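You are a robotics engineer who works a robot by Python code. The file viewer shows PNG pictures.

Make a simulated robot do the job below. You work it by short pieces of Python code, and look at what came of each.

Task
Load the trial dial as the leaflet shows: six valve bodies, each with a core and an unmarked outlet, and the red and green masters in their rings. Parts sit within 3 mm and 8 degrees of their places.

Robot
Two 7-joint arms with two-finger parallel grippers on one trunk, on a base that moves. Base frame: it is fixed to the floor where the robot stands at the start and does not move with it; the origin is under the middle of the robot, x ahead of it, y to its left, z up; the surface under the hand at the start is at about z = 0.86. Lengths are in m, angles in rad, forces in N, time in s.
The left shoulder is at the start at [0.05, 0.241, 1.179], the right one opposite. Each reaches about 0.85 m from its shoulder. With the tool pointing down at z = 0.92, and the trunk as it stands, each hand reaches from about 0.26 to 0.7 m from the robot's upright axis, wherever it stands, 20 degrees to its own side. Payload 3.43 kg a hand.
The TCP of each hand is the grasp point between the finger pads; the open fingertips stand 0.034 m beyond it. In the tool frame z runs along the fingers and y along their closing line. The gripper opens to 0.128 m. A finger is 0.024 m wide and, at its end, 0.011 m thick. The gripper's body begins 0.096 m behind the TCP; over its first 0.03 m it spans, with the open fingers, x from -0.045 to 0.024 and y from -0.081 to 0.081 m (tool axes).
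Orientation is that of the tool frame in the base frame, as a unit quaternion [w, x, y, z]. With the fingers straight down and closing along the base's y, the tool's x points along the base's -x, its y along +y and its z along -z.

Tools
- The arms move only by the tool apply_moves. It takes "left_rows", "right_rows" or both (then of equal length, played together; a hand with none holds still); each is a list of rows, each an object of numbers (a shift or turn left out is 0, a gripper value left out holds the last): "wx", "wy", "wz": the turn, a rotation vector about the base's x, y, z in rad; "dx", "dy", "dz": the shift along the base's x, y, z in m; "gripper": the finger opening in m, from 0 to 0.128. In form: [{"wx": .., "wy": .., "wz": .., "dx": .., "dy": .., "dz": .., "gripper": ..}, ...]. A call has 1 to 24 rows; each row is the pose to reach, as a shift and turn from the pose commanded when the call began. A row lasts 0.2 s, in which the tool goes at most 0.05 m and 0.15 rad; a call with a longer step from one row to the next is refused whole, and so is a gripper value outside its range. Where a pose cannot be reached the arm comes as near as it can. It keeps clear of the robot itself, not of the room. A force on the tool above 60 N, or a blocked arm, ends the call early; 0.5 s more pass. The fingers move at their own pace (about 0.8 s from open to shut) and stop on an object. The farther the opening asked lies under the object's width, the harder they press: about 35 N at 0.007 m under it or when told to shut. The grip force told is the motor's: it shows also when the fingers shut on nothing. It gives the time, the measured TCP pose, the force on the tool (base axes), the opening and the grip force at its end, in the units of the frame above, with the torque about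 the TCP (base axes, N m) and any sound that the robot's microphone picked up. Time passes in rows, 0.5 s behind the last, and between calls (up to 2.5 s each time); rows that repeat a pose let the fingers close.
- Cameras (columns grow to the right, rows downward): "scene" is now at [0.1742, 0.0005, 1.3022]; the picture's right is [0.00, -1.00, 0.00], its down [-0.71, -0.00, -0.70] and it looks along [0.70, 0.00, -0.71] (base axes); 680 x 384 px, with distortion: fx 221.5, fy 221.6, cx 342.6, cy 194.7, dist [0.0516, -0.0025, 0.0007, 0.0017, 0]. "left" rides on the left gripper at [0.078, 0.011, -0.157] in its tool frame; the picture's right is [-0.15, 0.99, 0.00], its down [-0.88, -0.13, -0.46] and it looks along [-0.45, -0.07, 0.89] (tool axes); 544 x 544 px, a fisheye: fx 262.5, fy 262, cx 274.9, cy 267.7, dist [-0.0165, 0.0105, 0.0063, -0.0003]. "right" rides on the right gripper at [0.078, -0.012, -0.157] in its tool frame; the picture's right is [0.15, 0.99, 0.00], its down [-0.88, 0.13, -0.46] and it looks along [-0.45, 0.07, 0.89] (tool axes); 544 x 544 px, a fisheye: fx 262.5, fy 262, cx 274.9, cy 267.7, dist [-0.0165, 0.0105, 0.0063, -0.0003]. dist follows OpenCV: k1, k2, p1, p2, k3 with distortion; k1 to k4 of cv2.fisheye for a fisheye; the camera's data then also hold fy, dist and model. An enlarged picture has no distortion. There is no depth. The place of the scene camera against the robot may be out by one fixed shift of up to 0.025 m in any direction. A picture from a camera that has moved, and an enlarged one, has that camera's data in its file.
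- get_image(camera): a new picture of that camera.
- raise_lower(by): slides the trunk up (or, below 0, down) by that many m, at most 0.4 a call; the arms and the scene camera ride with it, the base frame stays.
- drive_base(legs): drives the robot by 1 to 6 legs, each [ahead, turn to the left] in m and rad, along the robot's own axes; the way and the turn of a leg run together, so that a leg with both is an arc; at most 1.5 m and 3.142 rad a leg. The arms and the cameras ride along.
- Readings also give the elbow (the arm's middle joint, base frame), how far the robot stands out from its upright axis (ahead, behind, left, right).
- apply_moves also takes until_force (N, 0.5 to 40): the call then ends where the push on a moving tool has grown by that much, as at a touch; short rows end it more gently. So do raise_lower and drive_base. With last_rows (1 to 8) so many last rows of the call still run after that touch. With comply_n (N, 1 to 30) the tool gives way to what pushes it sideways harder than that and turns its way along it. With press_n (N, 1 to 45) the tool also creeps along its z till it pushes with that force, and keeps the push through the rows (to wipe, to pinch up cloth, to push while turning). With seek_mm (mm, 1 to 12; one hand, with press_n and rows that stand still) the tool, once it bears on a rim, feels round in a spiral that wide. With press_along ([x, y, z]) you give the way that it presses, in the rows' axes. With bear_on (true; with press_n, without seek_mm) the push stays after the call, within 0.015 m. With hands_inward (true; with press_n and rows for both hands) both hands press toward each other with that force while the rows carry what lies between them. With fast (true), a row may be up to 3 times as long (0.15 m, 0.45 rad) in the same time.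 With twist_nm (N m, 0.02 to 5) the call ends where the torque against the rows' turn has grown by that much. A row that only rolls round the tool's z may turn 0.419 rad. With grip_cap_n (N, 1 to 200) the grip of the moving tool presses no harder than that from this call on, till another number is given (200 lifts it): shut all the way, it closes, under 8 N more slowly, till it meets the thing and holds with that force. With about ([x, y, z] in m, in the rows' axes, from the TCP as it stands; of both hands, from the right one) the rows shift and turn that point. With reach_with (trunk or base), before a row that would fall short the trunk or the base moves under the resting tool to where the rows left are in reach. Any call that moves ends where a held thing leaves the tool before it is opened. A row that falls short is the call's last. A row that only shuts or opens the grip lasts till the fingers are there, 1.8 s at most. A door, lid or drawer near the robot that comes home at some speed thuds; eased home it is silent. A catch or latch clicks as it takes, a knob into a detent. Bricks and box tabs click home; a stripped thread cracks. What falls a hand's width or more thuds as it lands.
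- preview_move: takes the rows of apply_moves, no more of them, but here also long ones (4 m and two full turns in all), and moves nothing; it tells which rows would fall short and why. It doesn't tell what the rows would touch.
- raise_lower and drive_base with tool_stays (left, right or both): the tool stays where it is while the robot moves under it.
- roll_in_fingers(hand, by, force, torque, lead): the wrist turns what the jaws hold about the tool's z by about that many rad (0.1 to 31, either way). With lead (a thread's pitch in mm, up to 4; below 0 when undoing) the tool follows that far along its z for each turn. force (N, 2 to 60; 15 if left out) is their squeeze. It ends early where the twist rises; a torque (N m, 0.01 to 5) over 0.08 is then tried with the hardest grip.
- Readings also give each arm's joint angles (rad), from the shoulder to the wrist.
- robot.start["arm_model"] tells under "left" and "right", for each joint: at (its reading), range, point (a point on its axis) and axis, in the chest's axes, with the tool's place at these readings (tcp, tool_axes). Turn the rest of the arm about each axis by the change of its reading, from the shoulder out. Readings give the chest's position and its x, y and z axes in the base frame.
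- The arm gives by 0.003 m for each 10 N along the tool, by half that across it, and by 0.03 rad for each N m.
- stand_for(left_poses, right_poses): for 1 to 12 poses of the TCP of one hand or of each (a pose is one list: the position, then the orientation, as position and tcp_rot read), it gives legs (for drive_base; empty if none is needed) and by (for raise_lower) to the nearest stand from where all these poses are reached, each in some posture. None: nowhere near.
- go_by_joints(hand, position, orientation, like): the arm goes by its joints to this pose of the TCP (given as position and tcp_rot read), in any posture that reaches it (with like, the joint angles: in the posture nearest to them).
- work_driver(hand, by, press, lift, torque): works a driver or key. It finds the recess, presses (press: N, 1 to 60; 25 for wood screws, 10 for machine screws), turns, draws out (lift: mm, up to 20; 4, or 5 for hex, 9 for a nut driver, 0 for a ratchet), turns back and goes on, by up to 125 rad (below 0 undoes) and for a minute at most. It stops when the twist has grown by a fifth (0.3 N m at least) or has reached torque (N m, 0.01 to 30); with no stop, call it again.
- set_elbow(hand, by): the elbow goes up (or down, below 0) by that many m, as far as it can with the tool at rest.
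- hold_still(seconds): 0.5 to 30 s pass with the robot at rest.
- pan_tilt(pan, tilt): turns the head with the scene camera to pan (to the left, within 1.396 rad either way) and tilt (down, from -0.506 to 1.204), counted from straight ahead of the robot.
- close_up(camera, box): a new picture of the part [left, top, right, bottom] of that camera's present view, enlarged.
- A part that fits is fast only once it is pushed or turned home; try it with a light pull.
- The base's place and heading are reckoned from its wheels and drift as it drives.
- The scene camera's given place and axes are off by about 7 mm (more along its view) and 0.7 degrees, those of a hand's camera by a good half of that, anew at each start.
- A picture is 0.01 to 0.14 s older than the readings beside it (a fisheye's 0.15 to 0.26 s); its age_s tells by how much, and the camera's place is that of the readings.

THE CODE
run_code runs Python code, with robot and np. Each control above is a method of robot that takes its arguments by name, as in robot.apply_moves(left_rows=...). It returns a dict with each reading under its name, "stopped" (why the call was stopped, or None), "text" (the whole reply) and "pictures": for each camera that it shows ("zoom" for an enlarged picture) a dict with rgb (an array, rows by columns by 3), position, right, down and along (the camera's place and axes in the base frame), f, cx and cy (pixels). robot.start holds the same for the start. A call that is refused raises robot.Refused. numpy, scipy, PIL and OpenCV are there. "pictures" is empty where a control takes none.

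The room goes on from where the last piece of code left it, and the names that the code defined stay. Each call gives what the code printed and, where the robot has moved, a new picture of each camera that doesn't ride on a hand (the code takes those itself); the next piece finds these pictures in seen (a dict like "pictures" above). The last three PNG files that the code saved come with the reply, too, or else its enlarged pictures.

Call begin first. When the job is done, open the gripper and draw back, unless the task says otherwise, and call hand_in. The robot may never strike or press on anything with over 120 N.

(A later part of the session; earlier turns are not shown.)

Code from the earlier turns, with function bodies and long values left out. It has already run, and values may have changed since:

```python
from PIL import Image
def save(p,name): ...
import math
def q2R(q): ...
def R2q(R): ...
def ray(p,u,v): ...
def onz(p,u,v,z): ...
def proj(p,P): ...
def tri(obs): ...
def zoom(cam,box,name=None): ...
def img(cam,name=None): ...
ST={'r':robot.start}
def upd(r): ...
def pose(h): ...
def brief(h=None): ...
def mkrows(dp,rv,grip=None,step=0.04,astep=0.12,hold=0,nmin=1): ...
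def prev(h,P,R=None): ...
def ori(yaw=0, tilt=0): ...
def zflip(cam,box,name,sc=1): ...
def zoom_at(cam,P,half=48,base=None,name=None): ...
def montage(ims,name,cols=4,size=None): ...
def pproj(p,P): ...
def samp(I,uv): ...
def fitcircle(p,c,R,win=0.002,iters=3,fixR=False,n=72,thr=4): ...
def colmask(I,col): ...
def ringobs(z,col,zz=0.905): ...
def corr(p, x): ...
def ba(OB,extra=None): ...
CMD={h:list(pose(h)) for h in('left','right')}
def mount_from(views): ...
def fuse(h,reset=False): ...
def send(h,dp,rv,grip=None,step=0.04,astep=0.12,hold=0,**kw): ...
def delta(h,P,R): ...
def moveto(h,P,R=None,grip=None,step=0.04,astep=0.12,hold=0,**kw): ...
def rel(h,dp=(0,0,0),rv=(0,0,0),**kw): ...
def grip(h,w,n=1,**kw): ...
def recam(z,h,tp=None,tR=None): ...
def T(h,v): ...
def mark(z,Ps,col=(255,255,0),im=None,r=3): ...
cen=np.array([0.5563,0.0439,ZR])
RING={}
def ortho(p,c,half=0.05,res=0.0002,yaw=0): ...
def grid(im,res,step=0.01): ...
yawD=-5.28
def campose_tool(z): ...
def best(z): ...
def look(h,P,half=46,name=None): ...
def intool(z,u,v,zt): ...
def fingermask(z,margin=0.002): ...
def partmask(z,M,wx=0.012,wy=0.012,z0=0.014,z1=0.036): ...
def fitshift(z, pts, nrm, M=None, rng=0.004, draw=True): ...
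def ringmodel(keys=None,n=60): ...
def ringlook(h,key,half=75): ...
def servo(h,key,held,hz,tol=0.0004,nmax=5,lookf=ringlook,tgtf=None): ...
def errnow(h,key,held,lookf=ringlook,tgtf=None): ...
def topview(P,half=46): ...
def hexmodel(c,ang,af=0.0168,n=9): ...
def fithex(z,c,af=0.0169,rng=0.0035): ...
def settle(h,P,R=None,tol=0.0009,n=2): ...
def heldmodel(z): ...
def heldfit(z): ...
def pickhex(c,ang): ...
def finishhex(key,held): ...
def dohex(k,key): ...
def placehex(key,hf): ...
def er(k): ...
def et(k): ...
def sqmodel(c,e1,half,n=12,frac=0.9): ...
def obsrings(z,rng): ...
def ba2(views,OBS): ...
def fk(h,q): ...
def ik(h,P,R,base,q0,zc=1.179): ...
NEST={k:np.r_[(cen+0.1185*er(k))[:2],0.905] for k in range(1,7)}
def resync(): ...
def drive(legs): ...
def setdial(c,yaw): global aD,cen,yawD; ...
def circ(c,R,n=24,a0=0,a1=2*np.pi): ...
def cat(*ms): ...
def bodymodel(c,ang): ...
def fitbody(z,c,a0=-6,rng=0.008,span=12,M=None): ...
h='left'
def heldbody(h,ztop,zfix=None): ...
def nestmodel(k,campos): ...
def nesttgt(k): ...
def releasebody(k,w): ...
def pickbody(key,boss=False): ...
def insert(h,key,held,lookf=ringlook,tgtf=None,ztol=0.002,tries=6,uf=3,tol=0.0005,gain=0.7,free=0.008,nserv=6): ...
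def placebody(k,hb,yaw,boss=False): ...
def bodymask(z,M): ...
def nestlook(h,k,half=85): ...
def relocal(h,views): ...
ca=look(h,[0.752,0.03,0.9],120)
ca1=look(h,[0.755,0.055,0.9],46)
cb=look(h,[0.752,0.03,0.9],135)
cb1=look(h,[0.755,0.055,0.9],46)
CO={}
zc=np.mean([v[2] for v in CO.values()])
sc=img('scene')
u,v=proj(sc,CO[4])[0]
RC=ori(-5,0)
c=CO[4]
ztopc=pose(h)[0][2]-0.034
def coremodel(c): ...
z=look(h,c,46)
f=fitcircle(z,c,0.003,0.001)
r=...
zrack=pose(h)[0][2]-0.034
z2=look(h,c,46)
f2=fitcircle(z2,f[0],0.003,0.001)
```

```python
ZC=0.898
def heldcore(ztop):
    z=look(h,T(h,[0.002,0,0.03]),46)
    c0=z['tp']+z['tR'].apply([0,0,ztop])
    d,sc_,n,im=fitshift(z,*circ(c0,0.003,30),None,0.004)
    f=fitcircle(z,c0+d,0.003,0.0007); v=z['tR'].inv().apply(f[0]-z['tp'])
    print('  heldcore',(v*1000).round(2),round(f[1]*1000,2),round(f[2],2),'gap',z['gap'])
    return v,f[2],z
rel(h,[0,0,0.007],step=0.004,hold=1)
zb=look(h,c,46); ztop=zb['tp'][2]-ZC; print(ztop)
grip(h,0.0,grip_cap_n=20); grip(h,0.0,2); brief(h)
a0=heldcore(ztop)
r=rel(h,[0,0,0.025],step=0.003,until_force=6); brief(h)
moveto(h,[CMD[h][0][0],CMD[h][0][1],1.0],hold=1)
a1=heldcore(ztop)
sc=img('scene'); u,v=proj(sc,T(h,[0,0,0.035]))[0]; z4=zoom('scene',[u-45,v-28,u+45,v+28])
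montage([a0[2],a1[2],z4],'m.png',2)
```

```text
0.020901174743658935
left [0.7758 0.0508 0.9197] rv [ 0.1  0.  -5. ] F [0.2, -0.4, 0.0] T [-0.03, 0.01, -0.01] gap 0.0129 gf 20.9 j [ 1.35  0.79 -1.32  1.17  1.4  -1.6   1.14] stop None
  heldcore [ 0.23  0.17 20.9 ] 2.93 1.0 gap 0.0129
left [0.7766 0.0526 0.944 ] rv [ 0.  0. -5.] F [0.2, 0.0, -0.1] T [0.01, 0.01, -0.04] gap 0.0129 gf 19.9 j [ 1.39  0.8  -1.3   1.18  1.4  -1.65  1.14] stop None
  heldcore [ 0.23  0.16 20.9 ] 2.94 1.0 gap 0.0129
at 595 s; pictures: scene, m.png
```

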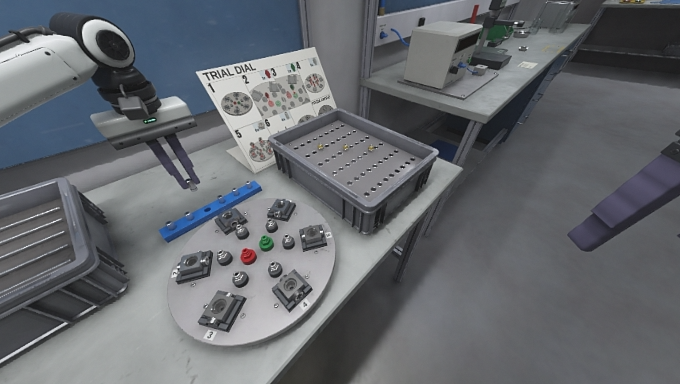

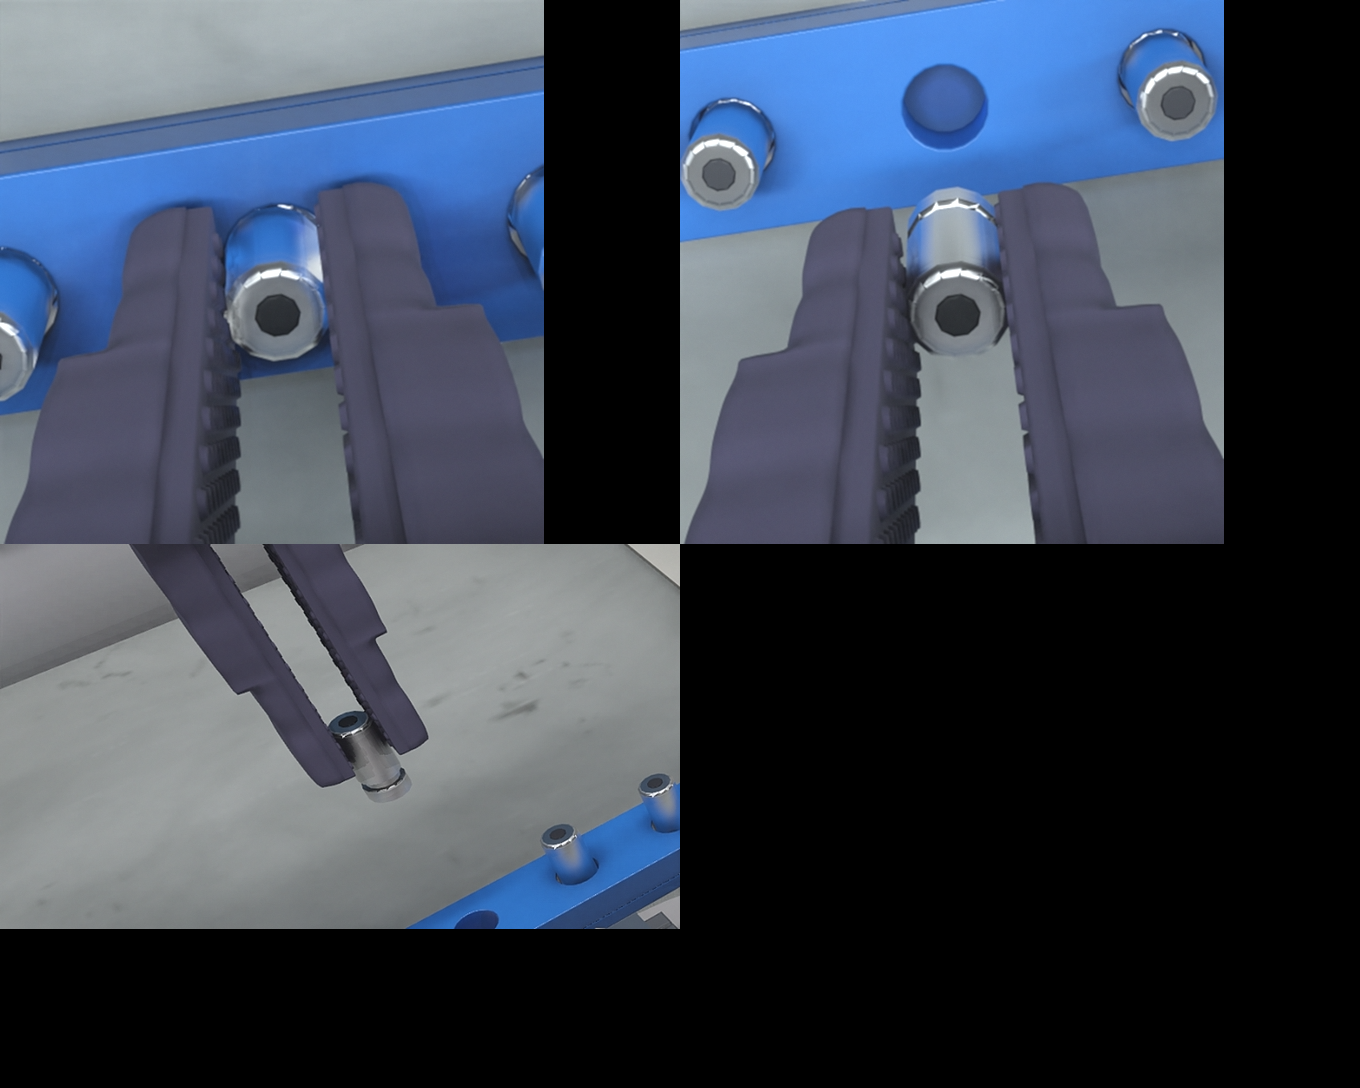

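```python
z=a1[2]
for zz in(0.048,0.05,0.052,0.054,0.056,0.058): print(zz,intool(z,268,188,zz).round(4))
print('far top edge',intool(z,281,356,ztop+0.001).round(4))
BT=0.9215
BORE={k:np.r_[NEST[k][:2],BT] for k in NEST}
def bang(k): return (yawD+60*(k-1)+45)%90-45
moveto(h,[BORE[1][0],BORE[1][1],1.01],RC,hold=1)
z=look(h,BORE[1],55); M=partmask(z,fingermask(z,0.001),0.008,0.008,0.019,0.056)
for zz in(0.917,0.919,0.921,0.923,0.925):
    f=fitbody(z,np.r_[BORE[1][:2],zz],bang(1),0.004,0,M); print(zz,round(f[0],3),f[1],f[2].round(4))
f=fitbody(z,BORE[1],bang(1),0.004,0,M)
montage([f[3]],'m.png',1)
```

```text
0.048 [0.0084 0.0004 0.048 ]
0.05 [0.0077 0.0004 0.05  ]
0.052 [0.0071 0.0003 0.052 ]
0.054 [0.0064 0.0002 0.054 ]
0.056 [0.0058 0.0002 0.056 ]
0.058 [0.0051 0.0001 0.058 ]
far top edge [-0.0061 -0.0002  0.0219]
0.917 0.766 -5.101933459924773 [0.6733 0.0397 0.917 ]
0.919 0.84 -4.601933459924773 [0.6728 0.0399 0.919 ]
0.921 0.861 -4.601933459924773 [0.6724 0.04   0.921 ]
0.923 0.871 -4.601933459924773 [0.6719 0.0401 0.923 ]
0.925 0.86 -5.101933459924773 [0.6715 0.0401 0.925 ]
at 596 s; pictures: scene, m.png
```

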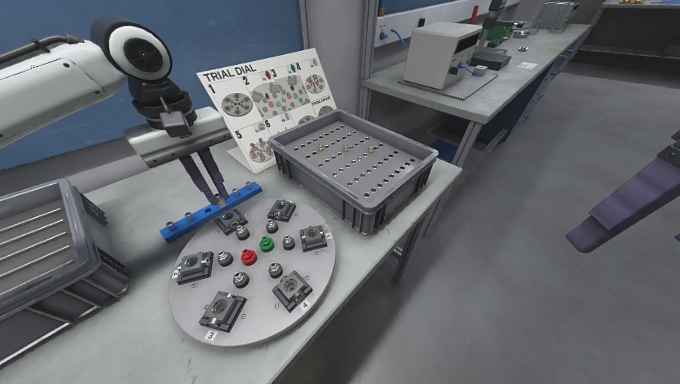

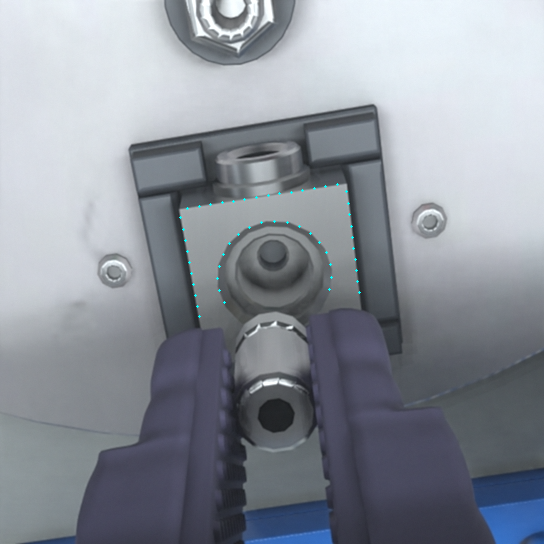

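```python
BT=0.922; CL=0.032
for k in BORE: BORE[k][2]=BT
def dialmodel(z,k):
    ms=[ringmodel(None,40)]+[nestmodel(j,z['position']) for j in NEST]
    for j in NEST:
        for sg in(-1,1): ms.append(circ(np.r_[(NEST[j]+sg*0.0361*et(j))[:2],0.8948],0.0038,24 if j==k else 8))
    return cat(*ms)
def corelook(h,k,half=55):
    z=look(h,BORE[k],half); M=partmask(z,fingermask(z,0.001),0.008,0.008,0.019,0.055)
    a=math.radians(bang(k))
    m=cat(sqmodel(BORE[k],np.array([math.cos(a),math.sin(a),0]),0.017,30),circ(BORE[k],0.0118,70))
    d,sc_,n,im=fitshift(z,*m,M,0.003); return z,d,sc_,n,im
def boretgt(k): return BORE[k]
held=np.array([a1[0][0],a1[0][1],ztop+CL])
BORE[1][:2]=f[2][:2]
tgt=BORE[1]-RC.apply(held)
moveto(h,tgt+[0,0,0.004],RC,step=0.01,hold=1)
for i in range(5):
    e,im=errnow(h,1,held,corelook,boretgt)
    if np.linalg.norm(e[:2])<0.0005: break
    rel(h,[e[0]*0.75,e[1]*0.75,0],hold=1)
r=rel(h,[0,0,e[2]-0.002],step=0.001,until_force=2.5)
e,im2=errnow(h,1,held,corelook,boretgt)
z=look(h,T(h,[0.004,0,0.045]),45)
Image.fromarray(np.clip(255*(z['rgb']/255.)**0.7,0,255).astype(np.uint8)).resize((1088,1088),Image.BICUBIC).save('z1.png')
montage([im,im2],'m.png',2)
```

```text
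err [ 0.21  0.55 -4.3 ] d [-0.1  0.8  0. ] 0.85 70
  err [ 0.12  0.45 -4.02] d [-0.2  0.8  0. ] 0.86 69
  err [-0.03  0.63  2.55] d [-0.1  1.1  0. ] 0.86 60
at 599 s; pictures: scene, z1.png, m.png
```

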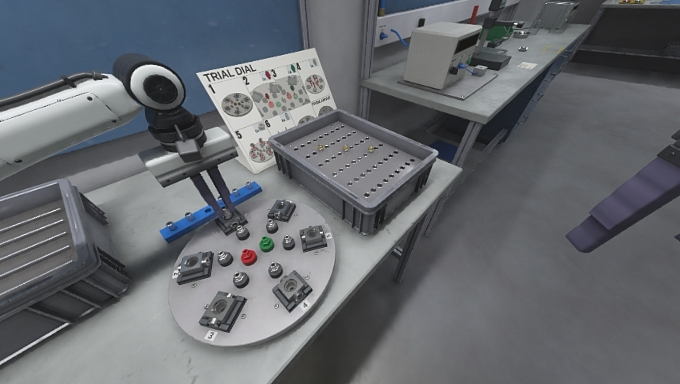

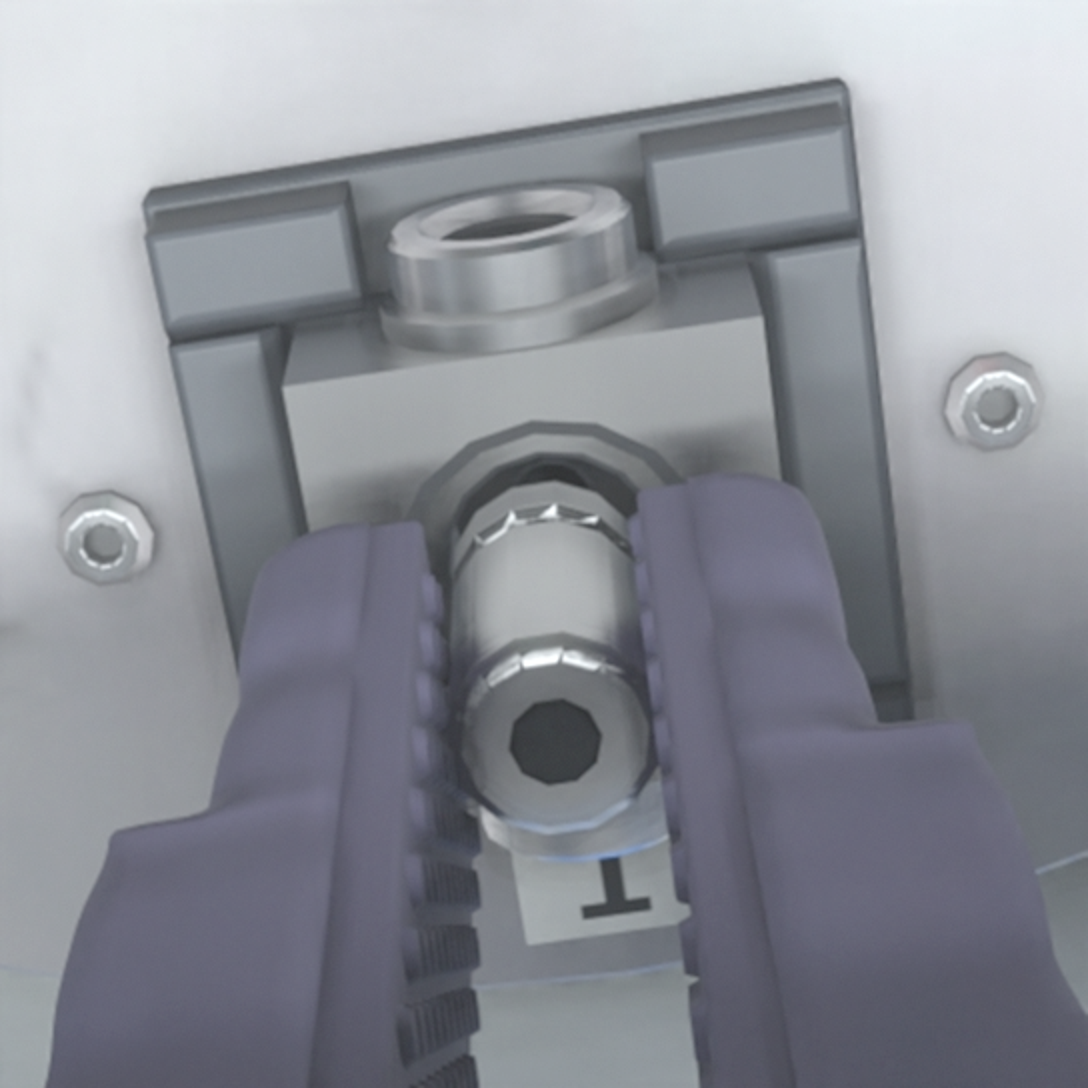

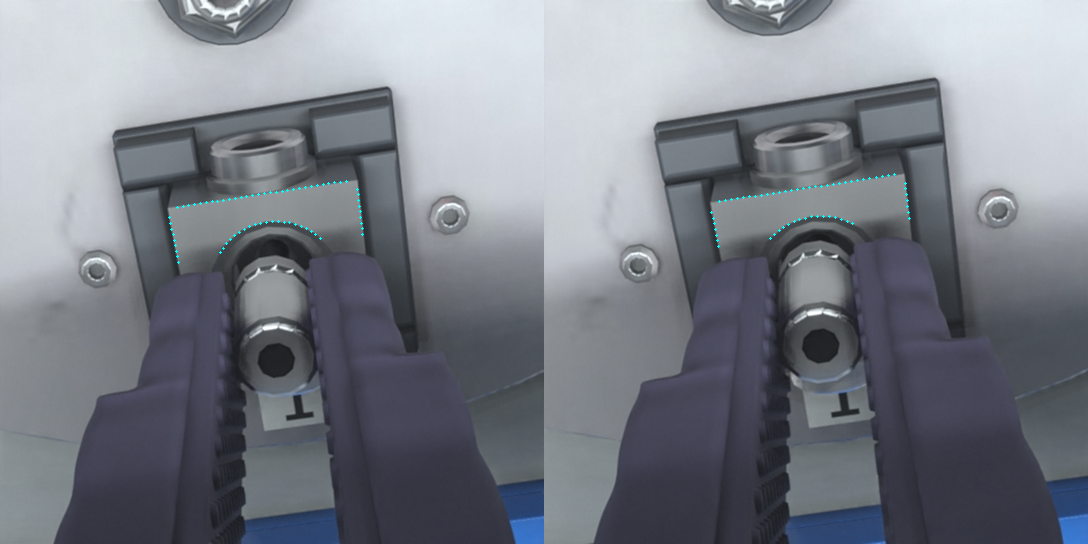

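```python
r=rel(h,[0,0.0003,-0.02],step=0.001,until_force=2.5); brief(h)
e,im2=errnow(h,1,held,corelook,boretgt)
sc=img('scene'); u,v=proj(sc,BORE[1])[0]; z4=zoom('scene',[u-45,v-28,u+45,v+28])
montage([im2,z4],'m.png',2)
```

```text
STOP stopped in row 18 (left hand): the force on the tool changed by as much as was asked; the commanded pose now lies on the row's line, as far along as the tool got
left [0.6703 0.0409 0.9566] rv [-0.3 -0.1 -5. ] F [0.3, -0.6, 1.2] T [0.01, 0.02, 0.03] gap 0.0129 gf 20.9 j [ 1.35  0.84 -1.27  1.59  1.42 -1.7   1.51] stop stopped in row 18 (left hand): the force on the tool changed by as much as was asked; the commanded pose now lies on the row's line, as far along as the tool got
  err [ 0.18 -0.97 17.89] d [-1.4  0.3  0. ] 0.75 41
at 603 s; pictures: scene, m.png
```

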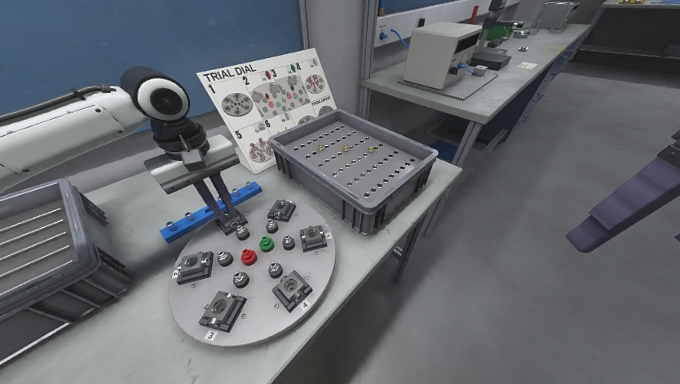

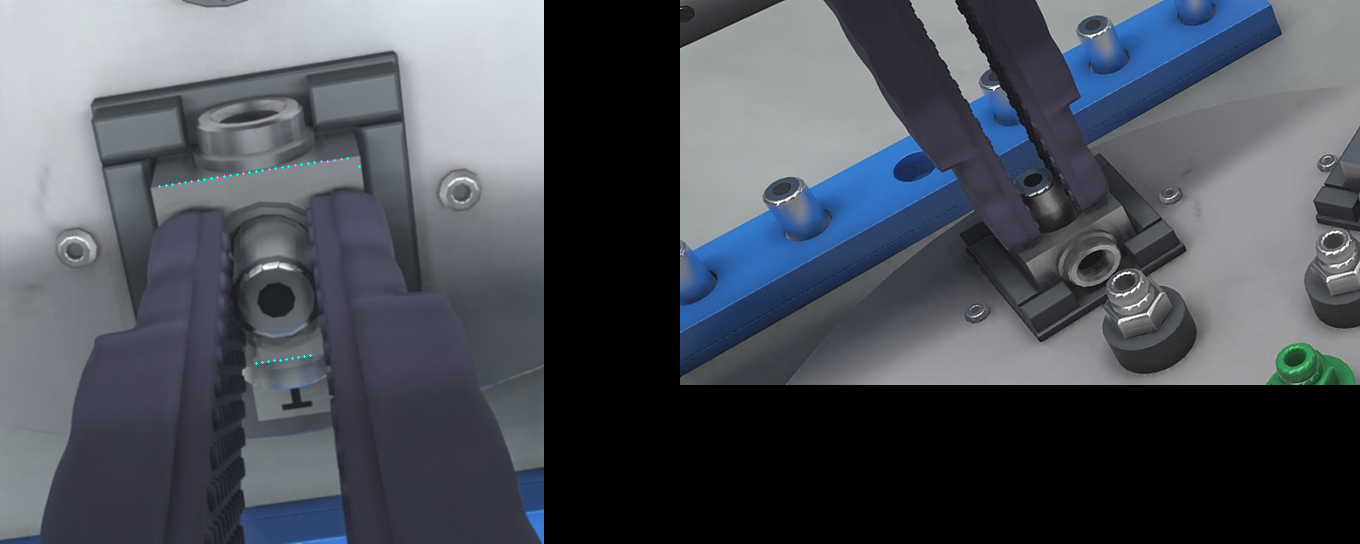

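```python
b0=heldcore(ztop)
grip(h,0.026); grip(h,0.026,2)
b1=heldcore(ztop)
z4=zoom('scene',[u-45,v-28,u+45,v+28])
rel(h,[0,0,0.04],step=0.01)
z5=zoom('scene',[u-45,v-28,u+45,v+28]); z=look(h,BORE[1],50)
montage([b1[2],z4,z,z5],'m.png',2)
```

```text
heldcore [ 0.2   0.17 20.9 ] 2.93 1.0 gap 0.0129
  heldcore [2.00e-02 2.00e-02 2.09e+01] 2.93 1.0 gap 0.0256
at 606 s; pictures: scene, m.png
```

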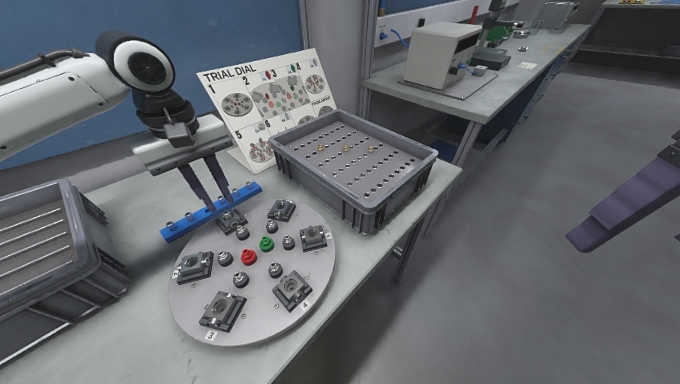

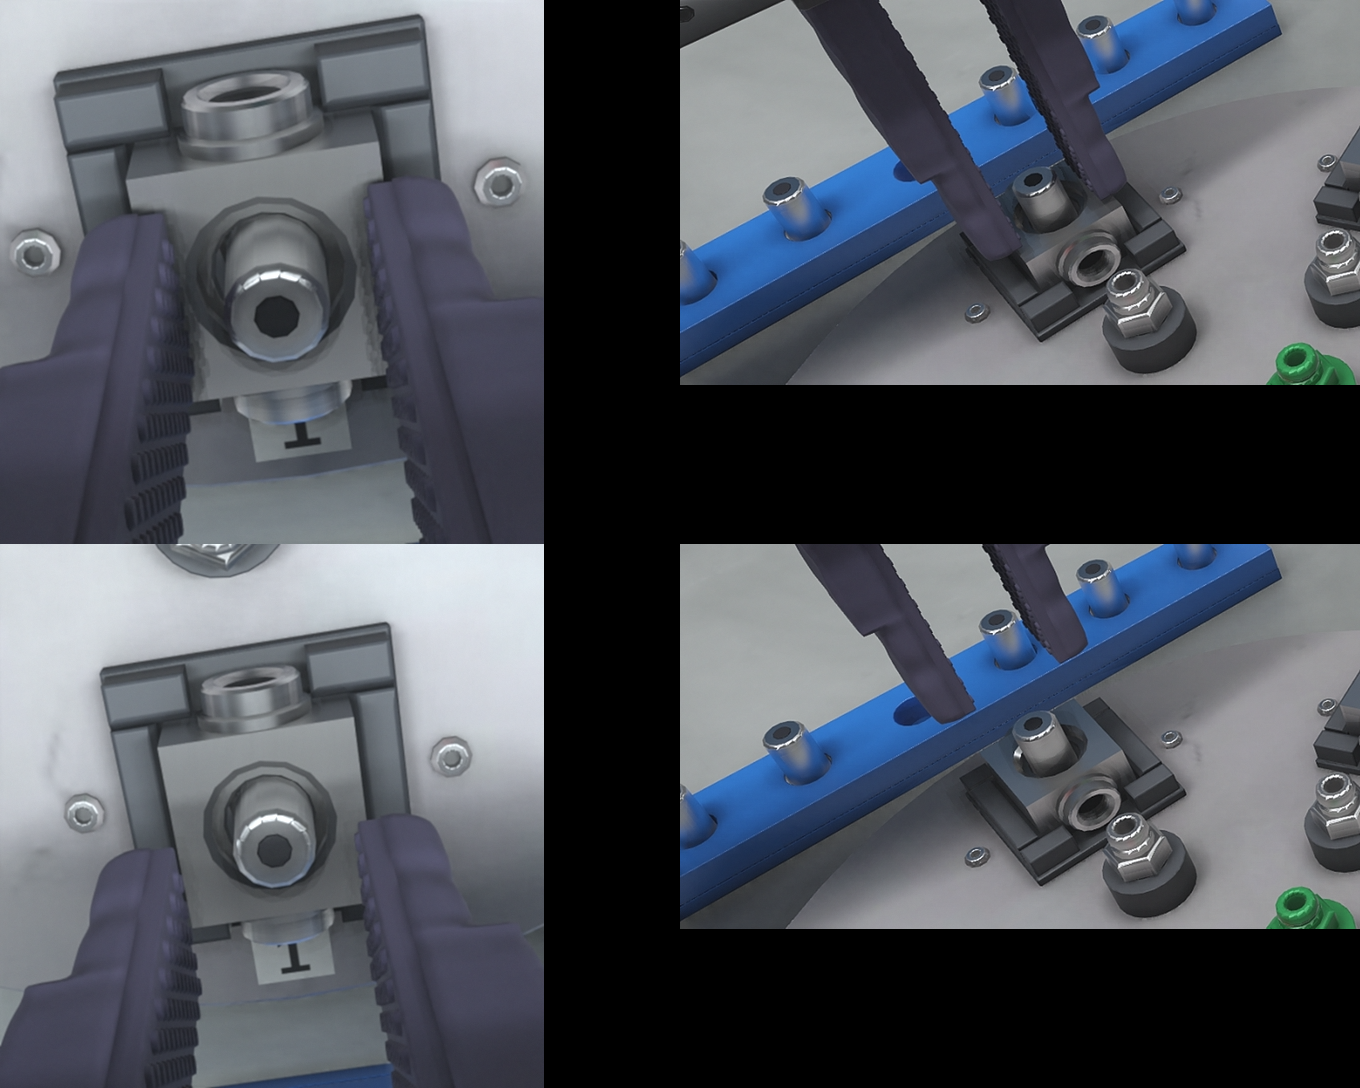

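```python
def pickcore(i):
    c=np.r_[CO[i][:2],ZC]; cur=CMD[h][0]
    if cur[2]<0.995: moveto(h,[cur[0],cur[1],1.0])
    tx=prev(h,[c[0],c[1],1.0],RC)
    if 'every row' not in tx: print(tx); return None
    moveto(h,[c[0],c[1],1.0],RC,grip=0.028); moveto(h,[c[0],c[1],0.944],RC,hold=1)
    z=look(h,c,46); d,sc_,n,im=fitshift(z,*cat(circ(c,0.003,30),circ(c,0.0069,20,-1.2,1.2)),fingermask(z,0.001),0.005)
    f=fitcircle(z,c+d,0.003,0.0007); print('  core',f[0].round(4),round(f[1],4),f[2])
    if f[2]<0.8 or abs(f[1]-0.003)>0.0003: montage([im],'p.png',1); return None
    rel(h,np.r_[(f[0]-z['tp'])[:2],0],(RC*z['tR'].inv()).as_rotvec(),hold=1)
    r=rel(h,[0,0,0.920-CMD[h][0][2]],step=0.003,until_force=3)
    if r['stopped']: brief(h); montage([im,look(h,c,46)],'p.png',2); return None
    r=rel(h,[0,0,-0.014],step=0.001,until_force=2.5); zr=pose(h)[0][2]-0.034; print('  rack',round(zr,4))
    z2=look(h,c,46)
    if not r['stopped'] or abs(zr-0.8785)>0.003: montage([im,z2],'p.png',2); return None
    d,sc_,n,_=fitshift(z2,*circ(f[0],0.003,30),None,0.003); e=f[0]+d-z2['tp']
    rel(h,[e[0]*0.7,e[1]*0.7,0.008],step=0.004,hold=1)
    zb=look(h,c,46); ztop=0.5*(zb['tp'][2]-ZC)+0.5*0.0222
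    grip(h,0.0,grip_cap_n=20); grip(h,0.0,2); brief(h)
    if not 0.012<ST['r']['left_finger_gap']<0.0142: montage([im,look(h,c,46)],'p.png',2); return None
    r=rel(h,[0,0,0.025],step=0.003,until_force=6)
    if r['stopped']: brief(h); return None
    moveto(h,[CMD[h][0][0],CMD[h][0][1],1.01],hold=1)
    v,q,z3=heldcore(ztop); PICS.append(z3)
    return np.array([v[0],v[1],ztop+CL]) if q>0.8 else None
def placecore(k,held):
    BORE[k]=np.r_[NEST[k][:2],BT]
    moveto(h,[BORE[k][0],BORE[k][1],1.01],RC,hold=1)
    z=look(h,BORE[k],55); M=partmask(z,fingermask(z,0.001),0.008,0.008,0.019,0.056)
    f=fitbody(z,BORE[k],bang(k),0.005,0,M); print('  bore',((f[2]-BORE[k])*1000).round(1),round(f[1]-bang(k),1),round(f[0],2))
    if f[0]<0.45: PICS.append(f[3]); return False
    BORE[k][:2]=f[2][:2]
    moveto(h,BORE[k]-RC.apply(held)+[0,0,0.005],RC,step=0.01,hold=1)
    for t in range(4):
        for i in range(6):
            e,im=errnow(h,k,held,corelook,boretgt)
            if np.linalg.norm(e[:2])<0.0005: break
            rel(h,[e[0]*0.7,e[1]*0.7,0],hold=1)
        if t==0: PICS.append(im)
        if e[2]<-0.001:
            r=rel(h,[0,0,e[2]],step=0.001,until_force=2.5)
            for i in range(3):
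                e,im=errnow(h,k,held,corelook,boretgt)
                if np.linalg.norm(e[:2])<0.0006: break
                rel(h,[e[0]*0.7,e[1]*0.7,0],hold=1)
        r=rel(h,[0,0,max(-0.024,e[2]-0.024)],step=0.001,until_force=2.5)
        e,im=errnow(h,k,held,corelook,boretgt); print('  F',r['left_contact_force'])
        if r['stopped'] and e[2]>0.0155: break
        rel(h,[0,0,max(0.002,e[2])],hold=1)
    else:
        PICS.append(im); return False
    b0=heldcore(held[2]-CL)
    grip(h,0.026); grip(h,0.026,2)
    b1=heldcore(held[2]-CL)
    rel(h,[0,0,0.04],step=0.01); PICS.append(look(h,BORE[k],50))
    return True
def docore(i,k):
    hd=pickcore(i)
    if hd is None: print('check pick'); return False
    ST['held']=hd
    return placecore(k,hd)
PICS=[]
ok=docore(6,2); print(ok)
if ok: print(docore(5,3))
montage(PICS,'m.png',3,440)
```

```text
core [0.781 0.133 0.898] 0.0029 1.0
STOP stopped in row 11 (left hand): the force on the tool changed by as much as was asked; the commanded pose now lies on the row's line, as far along as the tool got
  rack 0.8781
left [0.7823 0.1311 0.9202] rv [ 0.  -0.2 -4.7] F [-0.6, -1.1, -0.6] T [0.0, -0.02, 0.02] gap 0.0127 gf 20.4 j [ 1.25  1.04 -1.25  1.41  1.4  -1.59  1.13] stop None
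  heldcore [-0.36  0.15 21.95] 2.93 1.0 gap 0.0127
  bore [-1.5 -0.8  0. ] 0.0 0.84
  err [ 1.19  0.31 -5.38] d [0.4 0.4 0. ] 0.83 71
  err [ 0.96  0.39 -5.66] d [0.4 0.4 0. ] 0.84 71
  err [ 0.03  0.2  -3.94] d [1.3 0.9 0. ] 0.85 75
  err [-1.42 -0.39 -0.68] d [ 0.1 -0.3  0. ] 0.85 74
  err [-1.24 -0.58 -0.63] d [-0.8 -0.6  0. ] 0.86 70
  err [-0.58  0.2   0.08] d [-1.3  0.6  0. ] 0.87 59
STOP stopped in row 21 (left hand): the force on the tool changed by as much as was asked; the commanded pose now lies on the row's line, as far along as the tool got
  err [ 0.32  0.24 17.7 ] d [-0.5 -0.3  0. ] 0.88 35
  F [0.5, 0.6, -0.3]
  heldcore [-0.38  0.16 21.95] 2.93 1.0 gap 0.0127
  heldcore [-0.19  0.2  21.95] 2.94 1.0 gap 0.0257
True
  resync left [ 1.2  4.3 -1.1] [ 0.2 -0.1  0.2]
  core [0.7782 0.093  0.898 ] 0.0029 1.0
STOP stopped in row 11 (left hand): the force on the tool changed by as much as was asked; the commanded pose now lies on the row's line, as far along as the tool got
  rack 0.877
left [0.7784 0.0916 0.9203] rv [ 0.1 -0.3 -4.7] F [0.4, -0.3, -0.3] T [-0.07, -0.01, 0.0] gap 0.0128 gf 20.0 j [ 1.28  0.92 -1.24  1.31  1.37 -1.62  1.15] stop None
  heldcore [-0.08  0.16 22.25] 2.93 1.0 gap 0.0128
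  bore [-1.1 -0.7  0. ] -0.5 0.69
  err [-2.3  -1.11 -4.52] d [-0.8  0.4  0. ] 0.56 78
  err [-1.12 -0.79 -4.24] d [-1.7 -1.2  0. ] 0.57 68
  err [ 0.28 -0.23 -4.32] d [-0.7 -1.5  0. ] 0.52 67
  err [ 0.83  0.53 -0.73] d [-0.6  0.9  0. ] 0.47 54
  err [ 0.81  0.55 -0.51] d [-0.   0.8  0. ] 0.47 61
  err [-0.38  0.45  0.08] d [-0.5  0.1  0. ] 0.54 62
STOP stopped in row 20 (left hand): the force on the tool changed by as much as was asked; the commanded pose now lies on the row's line, as far along as the tool got
  err [ 0.2   0.04 17.97] d [-1.   0.2  0. ] 0.63 35
  F [-0.3, -0.4, 0.3]
  heldcore [-0.1   0.18 22.25] 2.92 1.0 gap 0.0128
  heldcore [-0.08  0.51 22.25] 2.93 1.0 gap 0.0256
True
at 661 s; pictures: scene, m.png
```

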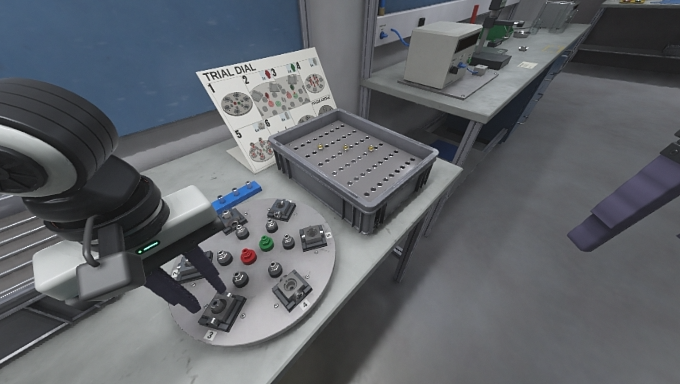

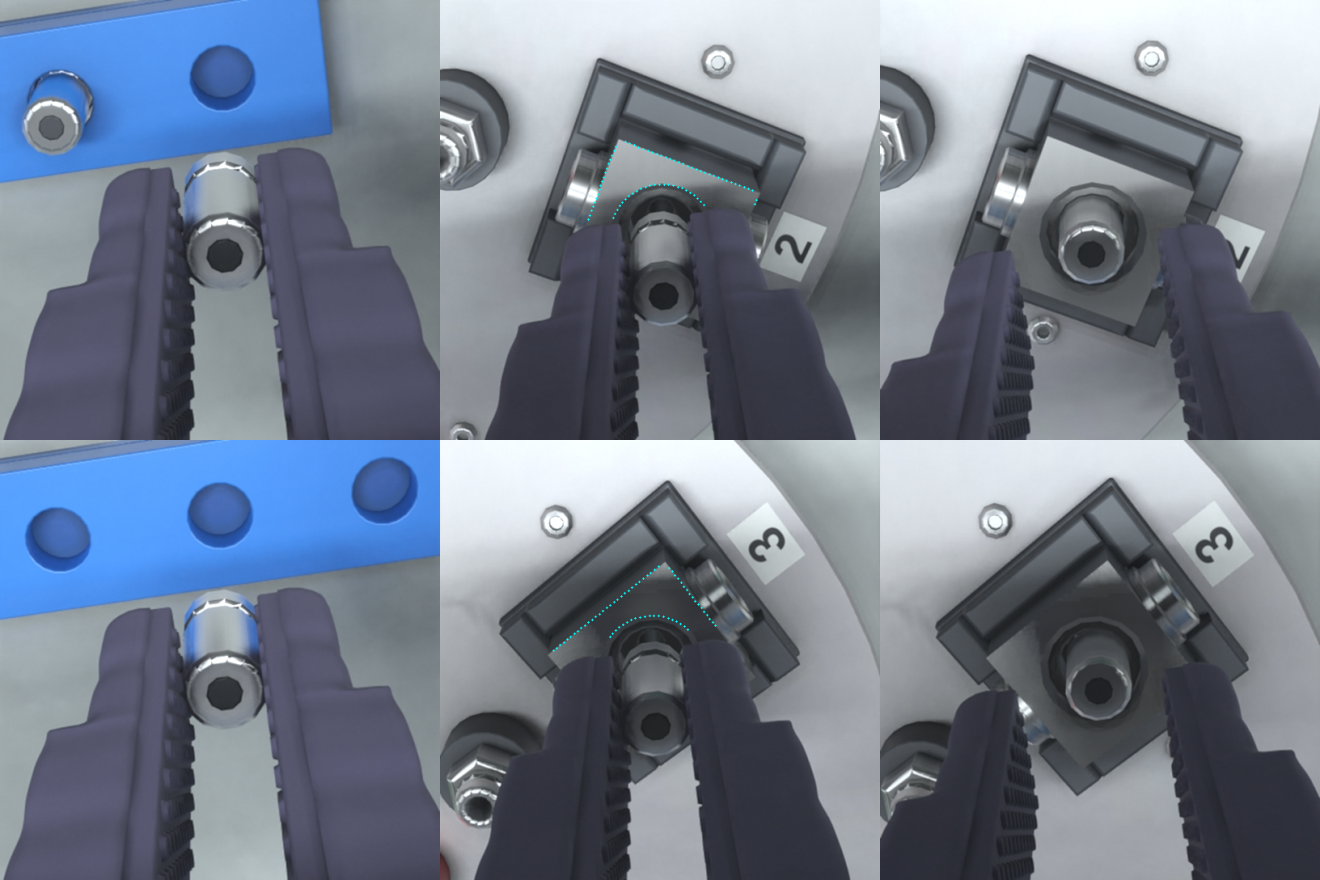

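```python
PICS=[]
ok=docore(3,4); print(ok)
if ok: print(docore(2,5))
montage(PICS,'m.png',3,440)
```

```text
core [0.7736 0.0131 0.898 ] 0.0029 1.0
STOP stopped in row 12 (left hand): the force on the tool changed by as much as was asked; the commanded pose now lies on the row's line, as far along as the tool got
  rack 0.8781
left [0.7742 0.0118 0.9202] rv [ 0.1  0.  -5. ] F [-0.6, 0.4, 0.2] T [0.02, -0.01, -0.02] gap 0.013 gf 21.0 j [ 1.31  0.64 -1.2   1.01  1.28 -1.64  1.11] stop None
  heldcore [ 0.28  0.14 21.96] 2.95 1.0 gap 0.013
  bore [ 1.  -1.2  0. ] 1.0 0.57
  err [-1.23 -0.01 -5.11] d [-1.7  0.5  0. ] 0.55 71
  err [ 0.99  0.11 -5.55] d [-0.4  0.1  0. ] 0.53 69
  err [ 0.59  0.14 -5.39] d [-0.3  1.   0. ] 0.55 71
  err [-0.09 -0.51 -5.3 ] d [-1.   0.5  0. ] 0.58 71
  err [-0.05 -0.47 -5.3 ] d [-1.   0.5  0. ] 0.56 71
  err [-0.71  0.2   0.6 ] d [-1.   0.6  0. ] 0.56 65
  err [-0.35  0.03  0.62] d [-0.7  0.5  0. ] 0.57 65
STOP stopped in row 22 (left hand): the force on the tool changed by as much as was asked; the commanded pose now lies on the row's line, as far along as the tool got
  err [ 0.05 -0.28 18.82] d [-0.8 -0.   0. ] 0.52 42
  F [0.6, 0.8, 0.7]
  heldcore [ 0.22  0.15 21.96] 2.94 1.0 gap 0.013
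  heldcore [ 0.21  0.16 21.96] 2.95 1.0 gap 0.0257
True
  core [ 0.7695 -0.0278  0.898 ] 0.0029 1.0
STOP stopped in row 10 (left hand): the force on the tool changed by as much as was asked; the commanded pose now lies on the row's line, as far along as the tool got
  rack 0.8779
left [ 0.7724 -0.0267  0.9195] rv [-0.1  0.2 -4.9] F [-1.3, 0.0, 0.0] T [-0.01, -0.02, 0.01] gap 0.0126 gf 20.7 j [ 1.41  0.5  -1.38  0.8   1.39 -1.55  1.07] stop None
  heldcore [ 0.14  0.13 21.65] 2.95 1.0 gap 0.0126
  bore [-3.2  3.2  0. ] 0.0 0.48
  err [-0.8   0.62 -6.15] d [-1.   0.6  0. ] 0.46 77
  err [-1.6  -0.61 -4.71] d [-2.  -0.8  0. ] 0.45 74
  err [ 0.22  0.45 -4.68] d [-2.5  1.3  0. ] 0.52 58
  err [ 0.   -1.13 -4.84] d [-2.7 -0.3  0. ] 0.51 58
  err [ 0.13 -1.07 -5.07] d [-2.5 -1.4  0. ] 0.5 63
  err [-0.28 -0.7  -5.45] d [-2.1 -1.   0. ] 0.48 67
  err [-0.76  0.85  0.28] d [-2.5 -1.4  0. ] 0.53 59
  err [0.03 0.24 0.57] d [-2.  -1.5  0. ] 0.53 58
STOP stopped in row 4 (left hand): the force on the tool changed by as much as was asked; the commanded pose now lies on the row's line, as far along as the tool got
  err [-0.12  0.51  0.85] d [-1.8 -1.1  0. ] 0.54 57
  F [0.4, 0.3, -0.6]
  err [ 0.76 -0.3  -0.72] d [-2.2 -1.1  0. ] 0.54 48
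  err [ 0.32 -0.01 -0.75] d [-2.6 -1.   0. ] 0.55 49
STOP stopped in row 4 (left hand): the force on the tool changed by as much as was asked; the commanded pose now lies on the row's line, as far along as the tool got
  err [0.27 0.06 1.22] d [-1.8 -1.1  0. ] 0.54 53
  F [0.2, -0.5, -0.7]
  err [ 0.45 -0.18 -0.4 ] d [-2.2 -1.9  0. ] 0.55 54
STOP stopped in row 4 (left hand): the force on the tool changed by as much as was asked; the commanded pose now lies on the row's line, as far along as the tool got
  err [0.12 0.16 1.18] d [-1.5 -0.5  0. ] 0.53 53
  F [-0.2, 0.0, 1.3]
  err [ 1.19  0.27 -0.59] d [-1.2 -2.2  0. ] 0.53 57
  err [ 0.37  0.34 -0.62] d [-3.  -1.4  0. ] 0.57 46
  err [ 0.1   0.24 -0.3 ] d [-1.6 -0.6  0. ] 0.53 60
STOP stopped in row 5 (left hand): the force on the tool changed by as much as was asked; the commanded pose now lies on the row's line, as far along as the tool got
  err [-1.04 -0.05  1.23] d [-1.9 -1.5  0. ] 0.51 62
  F [0.1, 0.0, 0.7]
False
at 722 s; pictures: scene, m.png
```

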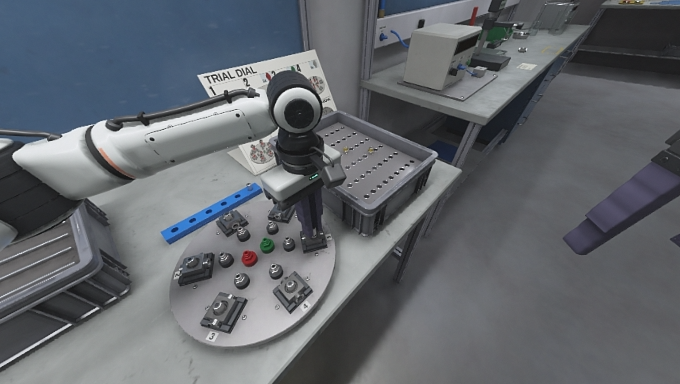

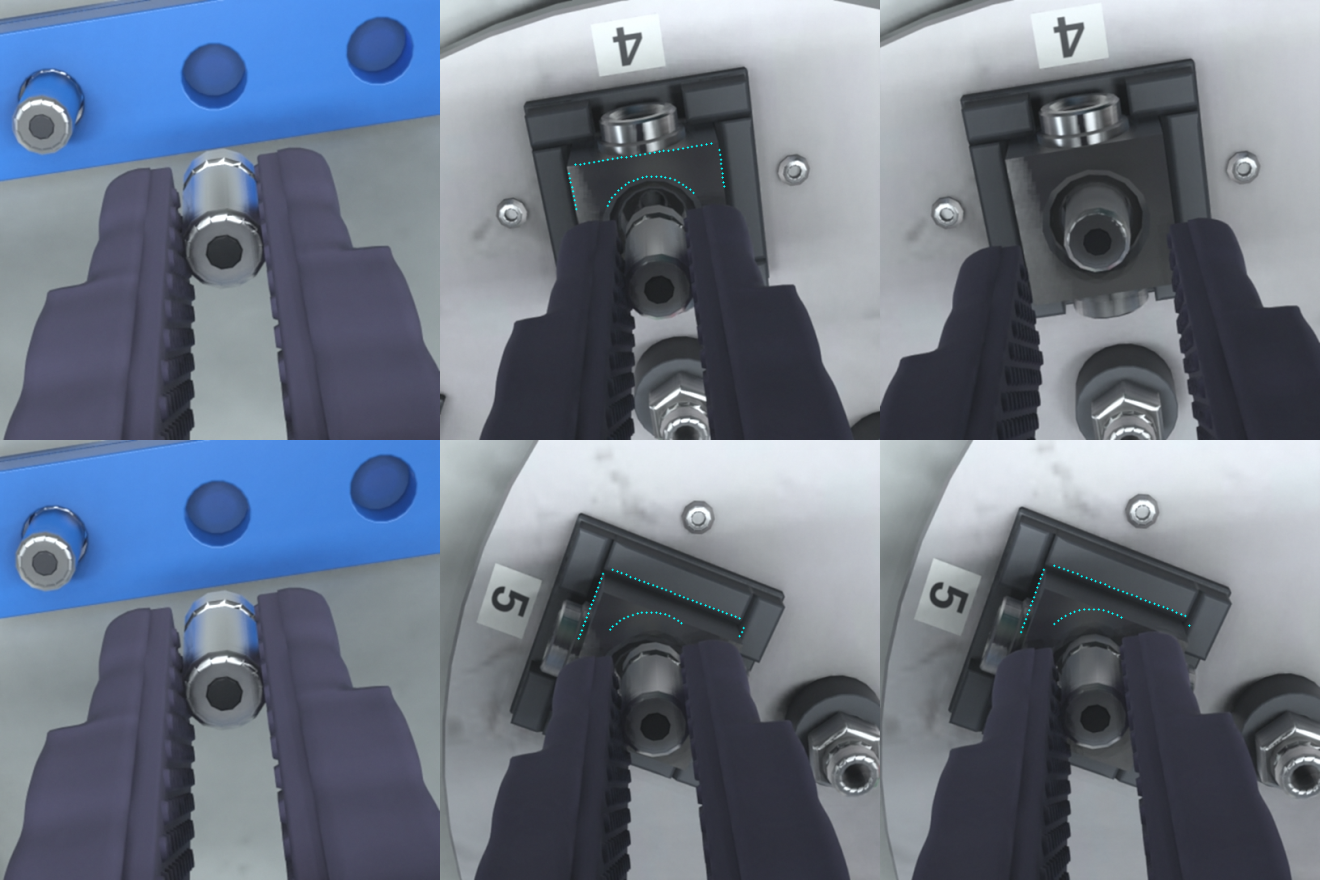

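```python
held=ST['held']; k=5
moveto(h,[CMD[h][0][0],CMD[h][0][1],1.01],step=0.01)
moveto(h,[NEST[k][0],NEST[k][1],1.01],RC,hold=1)
v,q,_=heldcore(held[2]-CL)
def bright(z,g=0.5):
    q=dict(z); q['rgb']=np.clip(330*(z['rgb']/255.)**g-40,0,255).astype(np.uint8); return q
def boreoffset(k):
    z=look(h,BORE[k],60); M=partmask(z,fingermask(z,0.001),0.008,0.008,0.019,0.056)
    d,sc_,n,im=fitshift(z,*dialmodel(z,k),M,0.004)
    zb=bright(z); a=math.radians(bang(k)); c=np.r_[(NEST[k]+d)[:2],BT]
    d2,s2,n2,im2=fitshift(zb,*cat(sqmodel(c,np.array([math.cos(a),math.sin(a),0]),0.017,14),circ(c,0.0118,70)),M,0.0015)
    print('  nest',(d*1000).round(1),round(sc_,2),'body off',(d2*1000).round(1),round(s2,2))
    return d2,im,im2
BORE[k]=np.r_[NEST[k][:2],BT]
d2,im,im2=boreoffset(5)
montage([im,im2],'m.png',2)
```

```text
heldcore [ 0.11  0.14 21.65] 2.94 1.0 gap 0.0126
  nest [ 3.1 -3.1  0. ] 0.67 body off [-0.8  0.8  0. ] 0.5
at 724 s; pictures: scene, m.png
```

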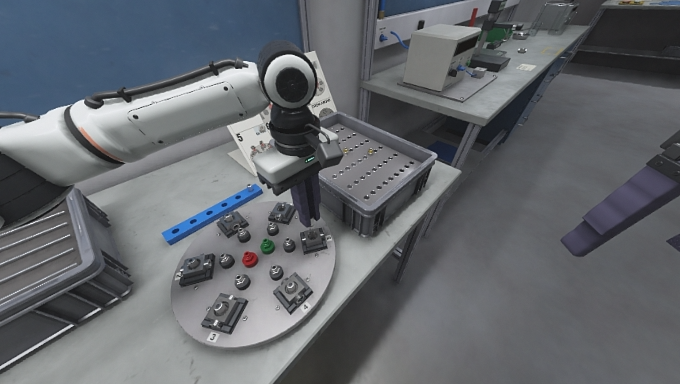

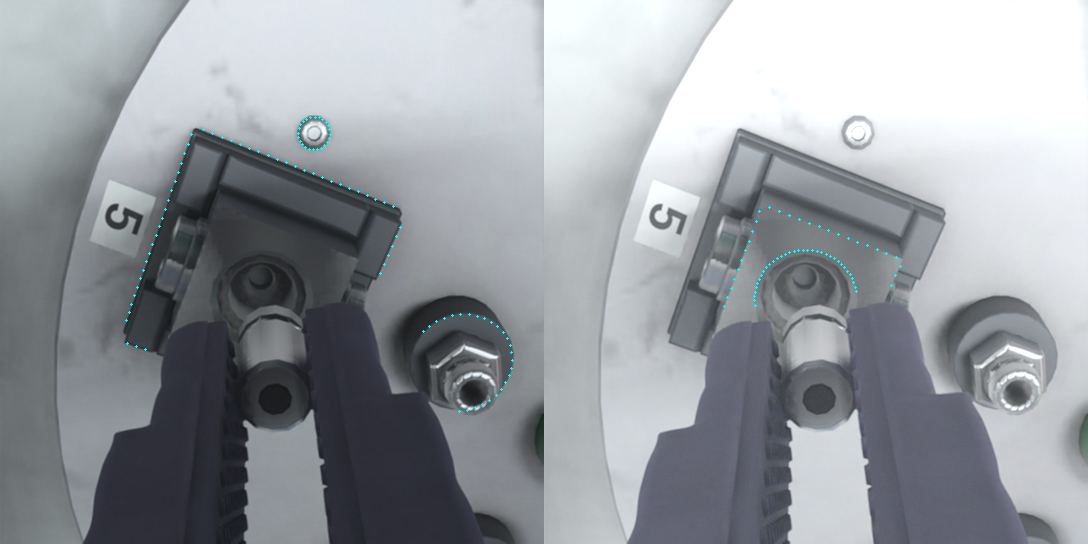

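```python
print(ST['r']['robot x, y, heading'],ST['r']['chest position'],ST['r']['chest axes'])
def relocal2(views):
    res=[]
    for P,y in views:
        moveto(h,P,ori(y,0),hold=2)
        z=look(h,cen,95); M=partmask(z,fingermask(z),0.009,0.009,0.019,0.056)
        d,sc_,n,im=fitshift(z,*ringmodel(),M,0.006); Pm=[];Po=[]
        for k in RING:
            P_,N_=ringmodel([k],72)
            try: d2,s2,n2,_=fitshift(z,P_+d,N_,M,0.0025)
            except Exception: continue
            if s2>0.55 and n2>55: Pm.append((RING[k]-cen)[:2]); Po.append((RING[k]+d+d2)[:2])
        Pm=np.array(Pm);Po=np.array(Po)
        a=Pm-Pm.mean(0); b=Po-Po.mean(0); th=math.atan2((a[:,0]*b[:,1]-a[:,1]*b[:,0]).sum(),(a*b).sum())
        Rm=np.array([[math.cos(th),-math.sin(th)],[math.sin(th),math.cos(th)]]); c=Po.mean(0)-Rm@Pm.mean(0)
        print('  dial',c.round(4),round(yawD+math.degrees(th),2),len(Pm),round(sc_,2)); res.append([c[0],c[1],yawD+math.degrees(th)])
    return np.mean(res,0),im
m,im=relocal2([([0.64,0.05,1.05],-5),([0.60,-0.02,1.05],-55)])
print(m,cen,yawD); montage([im],'m.png',1)
```

```text
[0.1379, 0.2503, -0.872] [0.1368, 0.25, 1.2088] [[0.6441, -0.7649, -0.0001], [0.7649, 0.6441, -0.0001], [0.0002, 0.0, 1.0]]
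  resync left [-3.7 -1.1 -1.1] [-0.1  0.2  0.1]
  dial [0.5542 0.0486] -4.65 8 0.69
  dial [0.5547 0.049 ] -4.6 8 0.68
[ 0.55446042  0.04882292 -4.62442614] [0.55507917 0.04885417 0.9088    ] -4.601933459924772
at 728 s; pictures: scene, m.png
```

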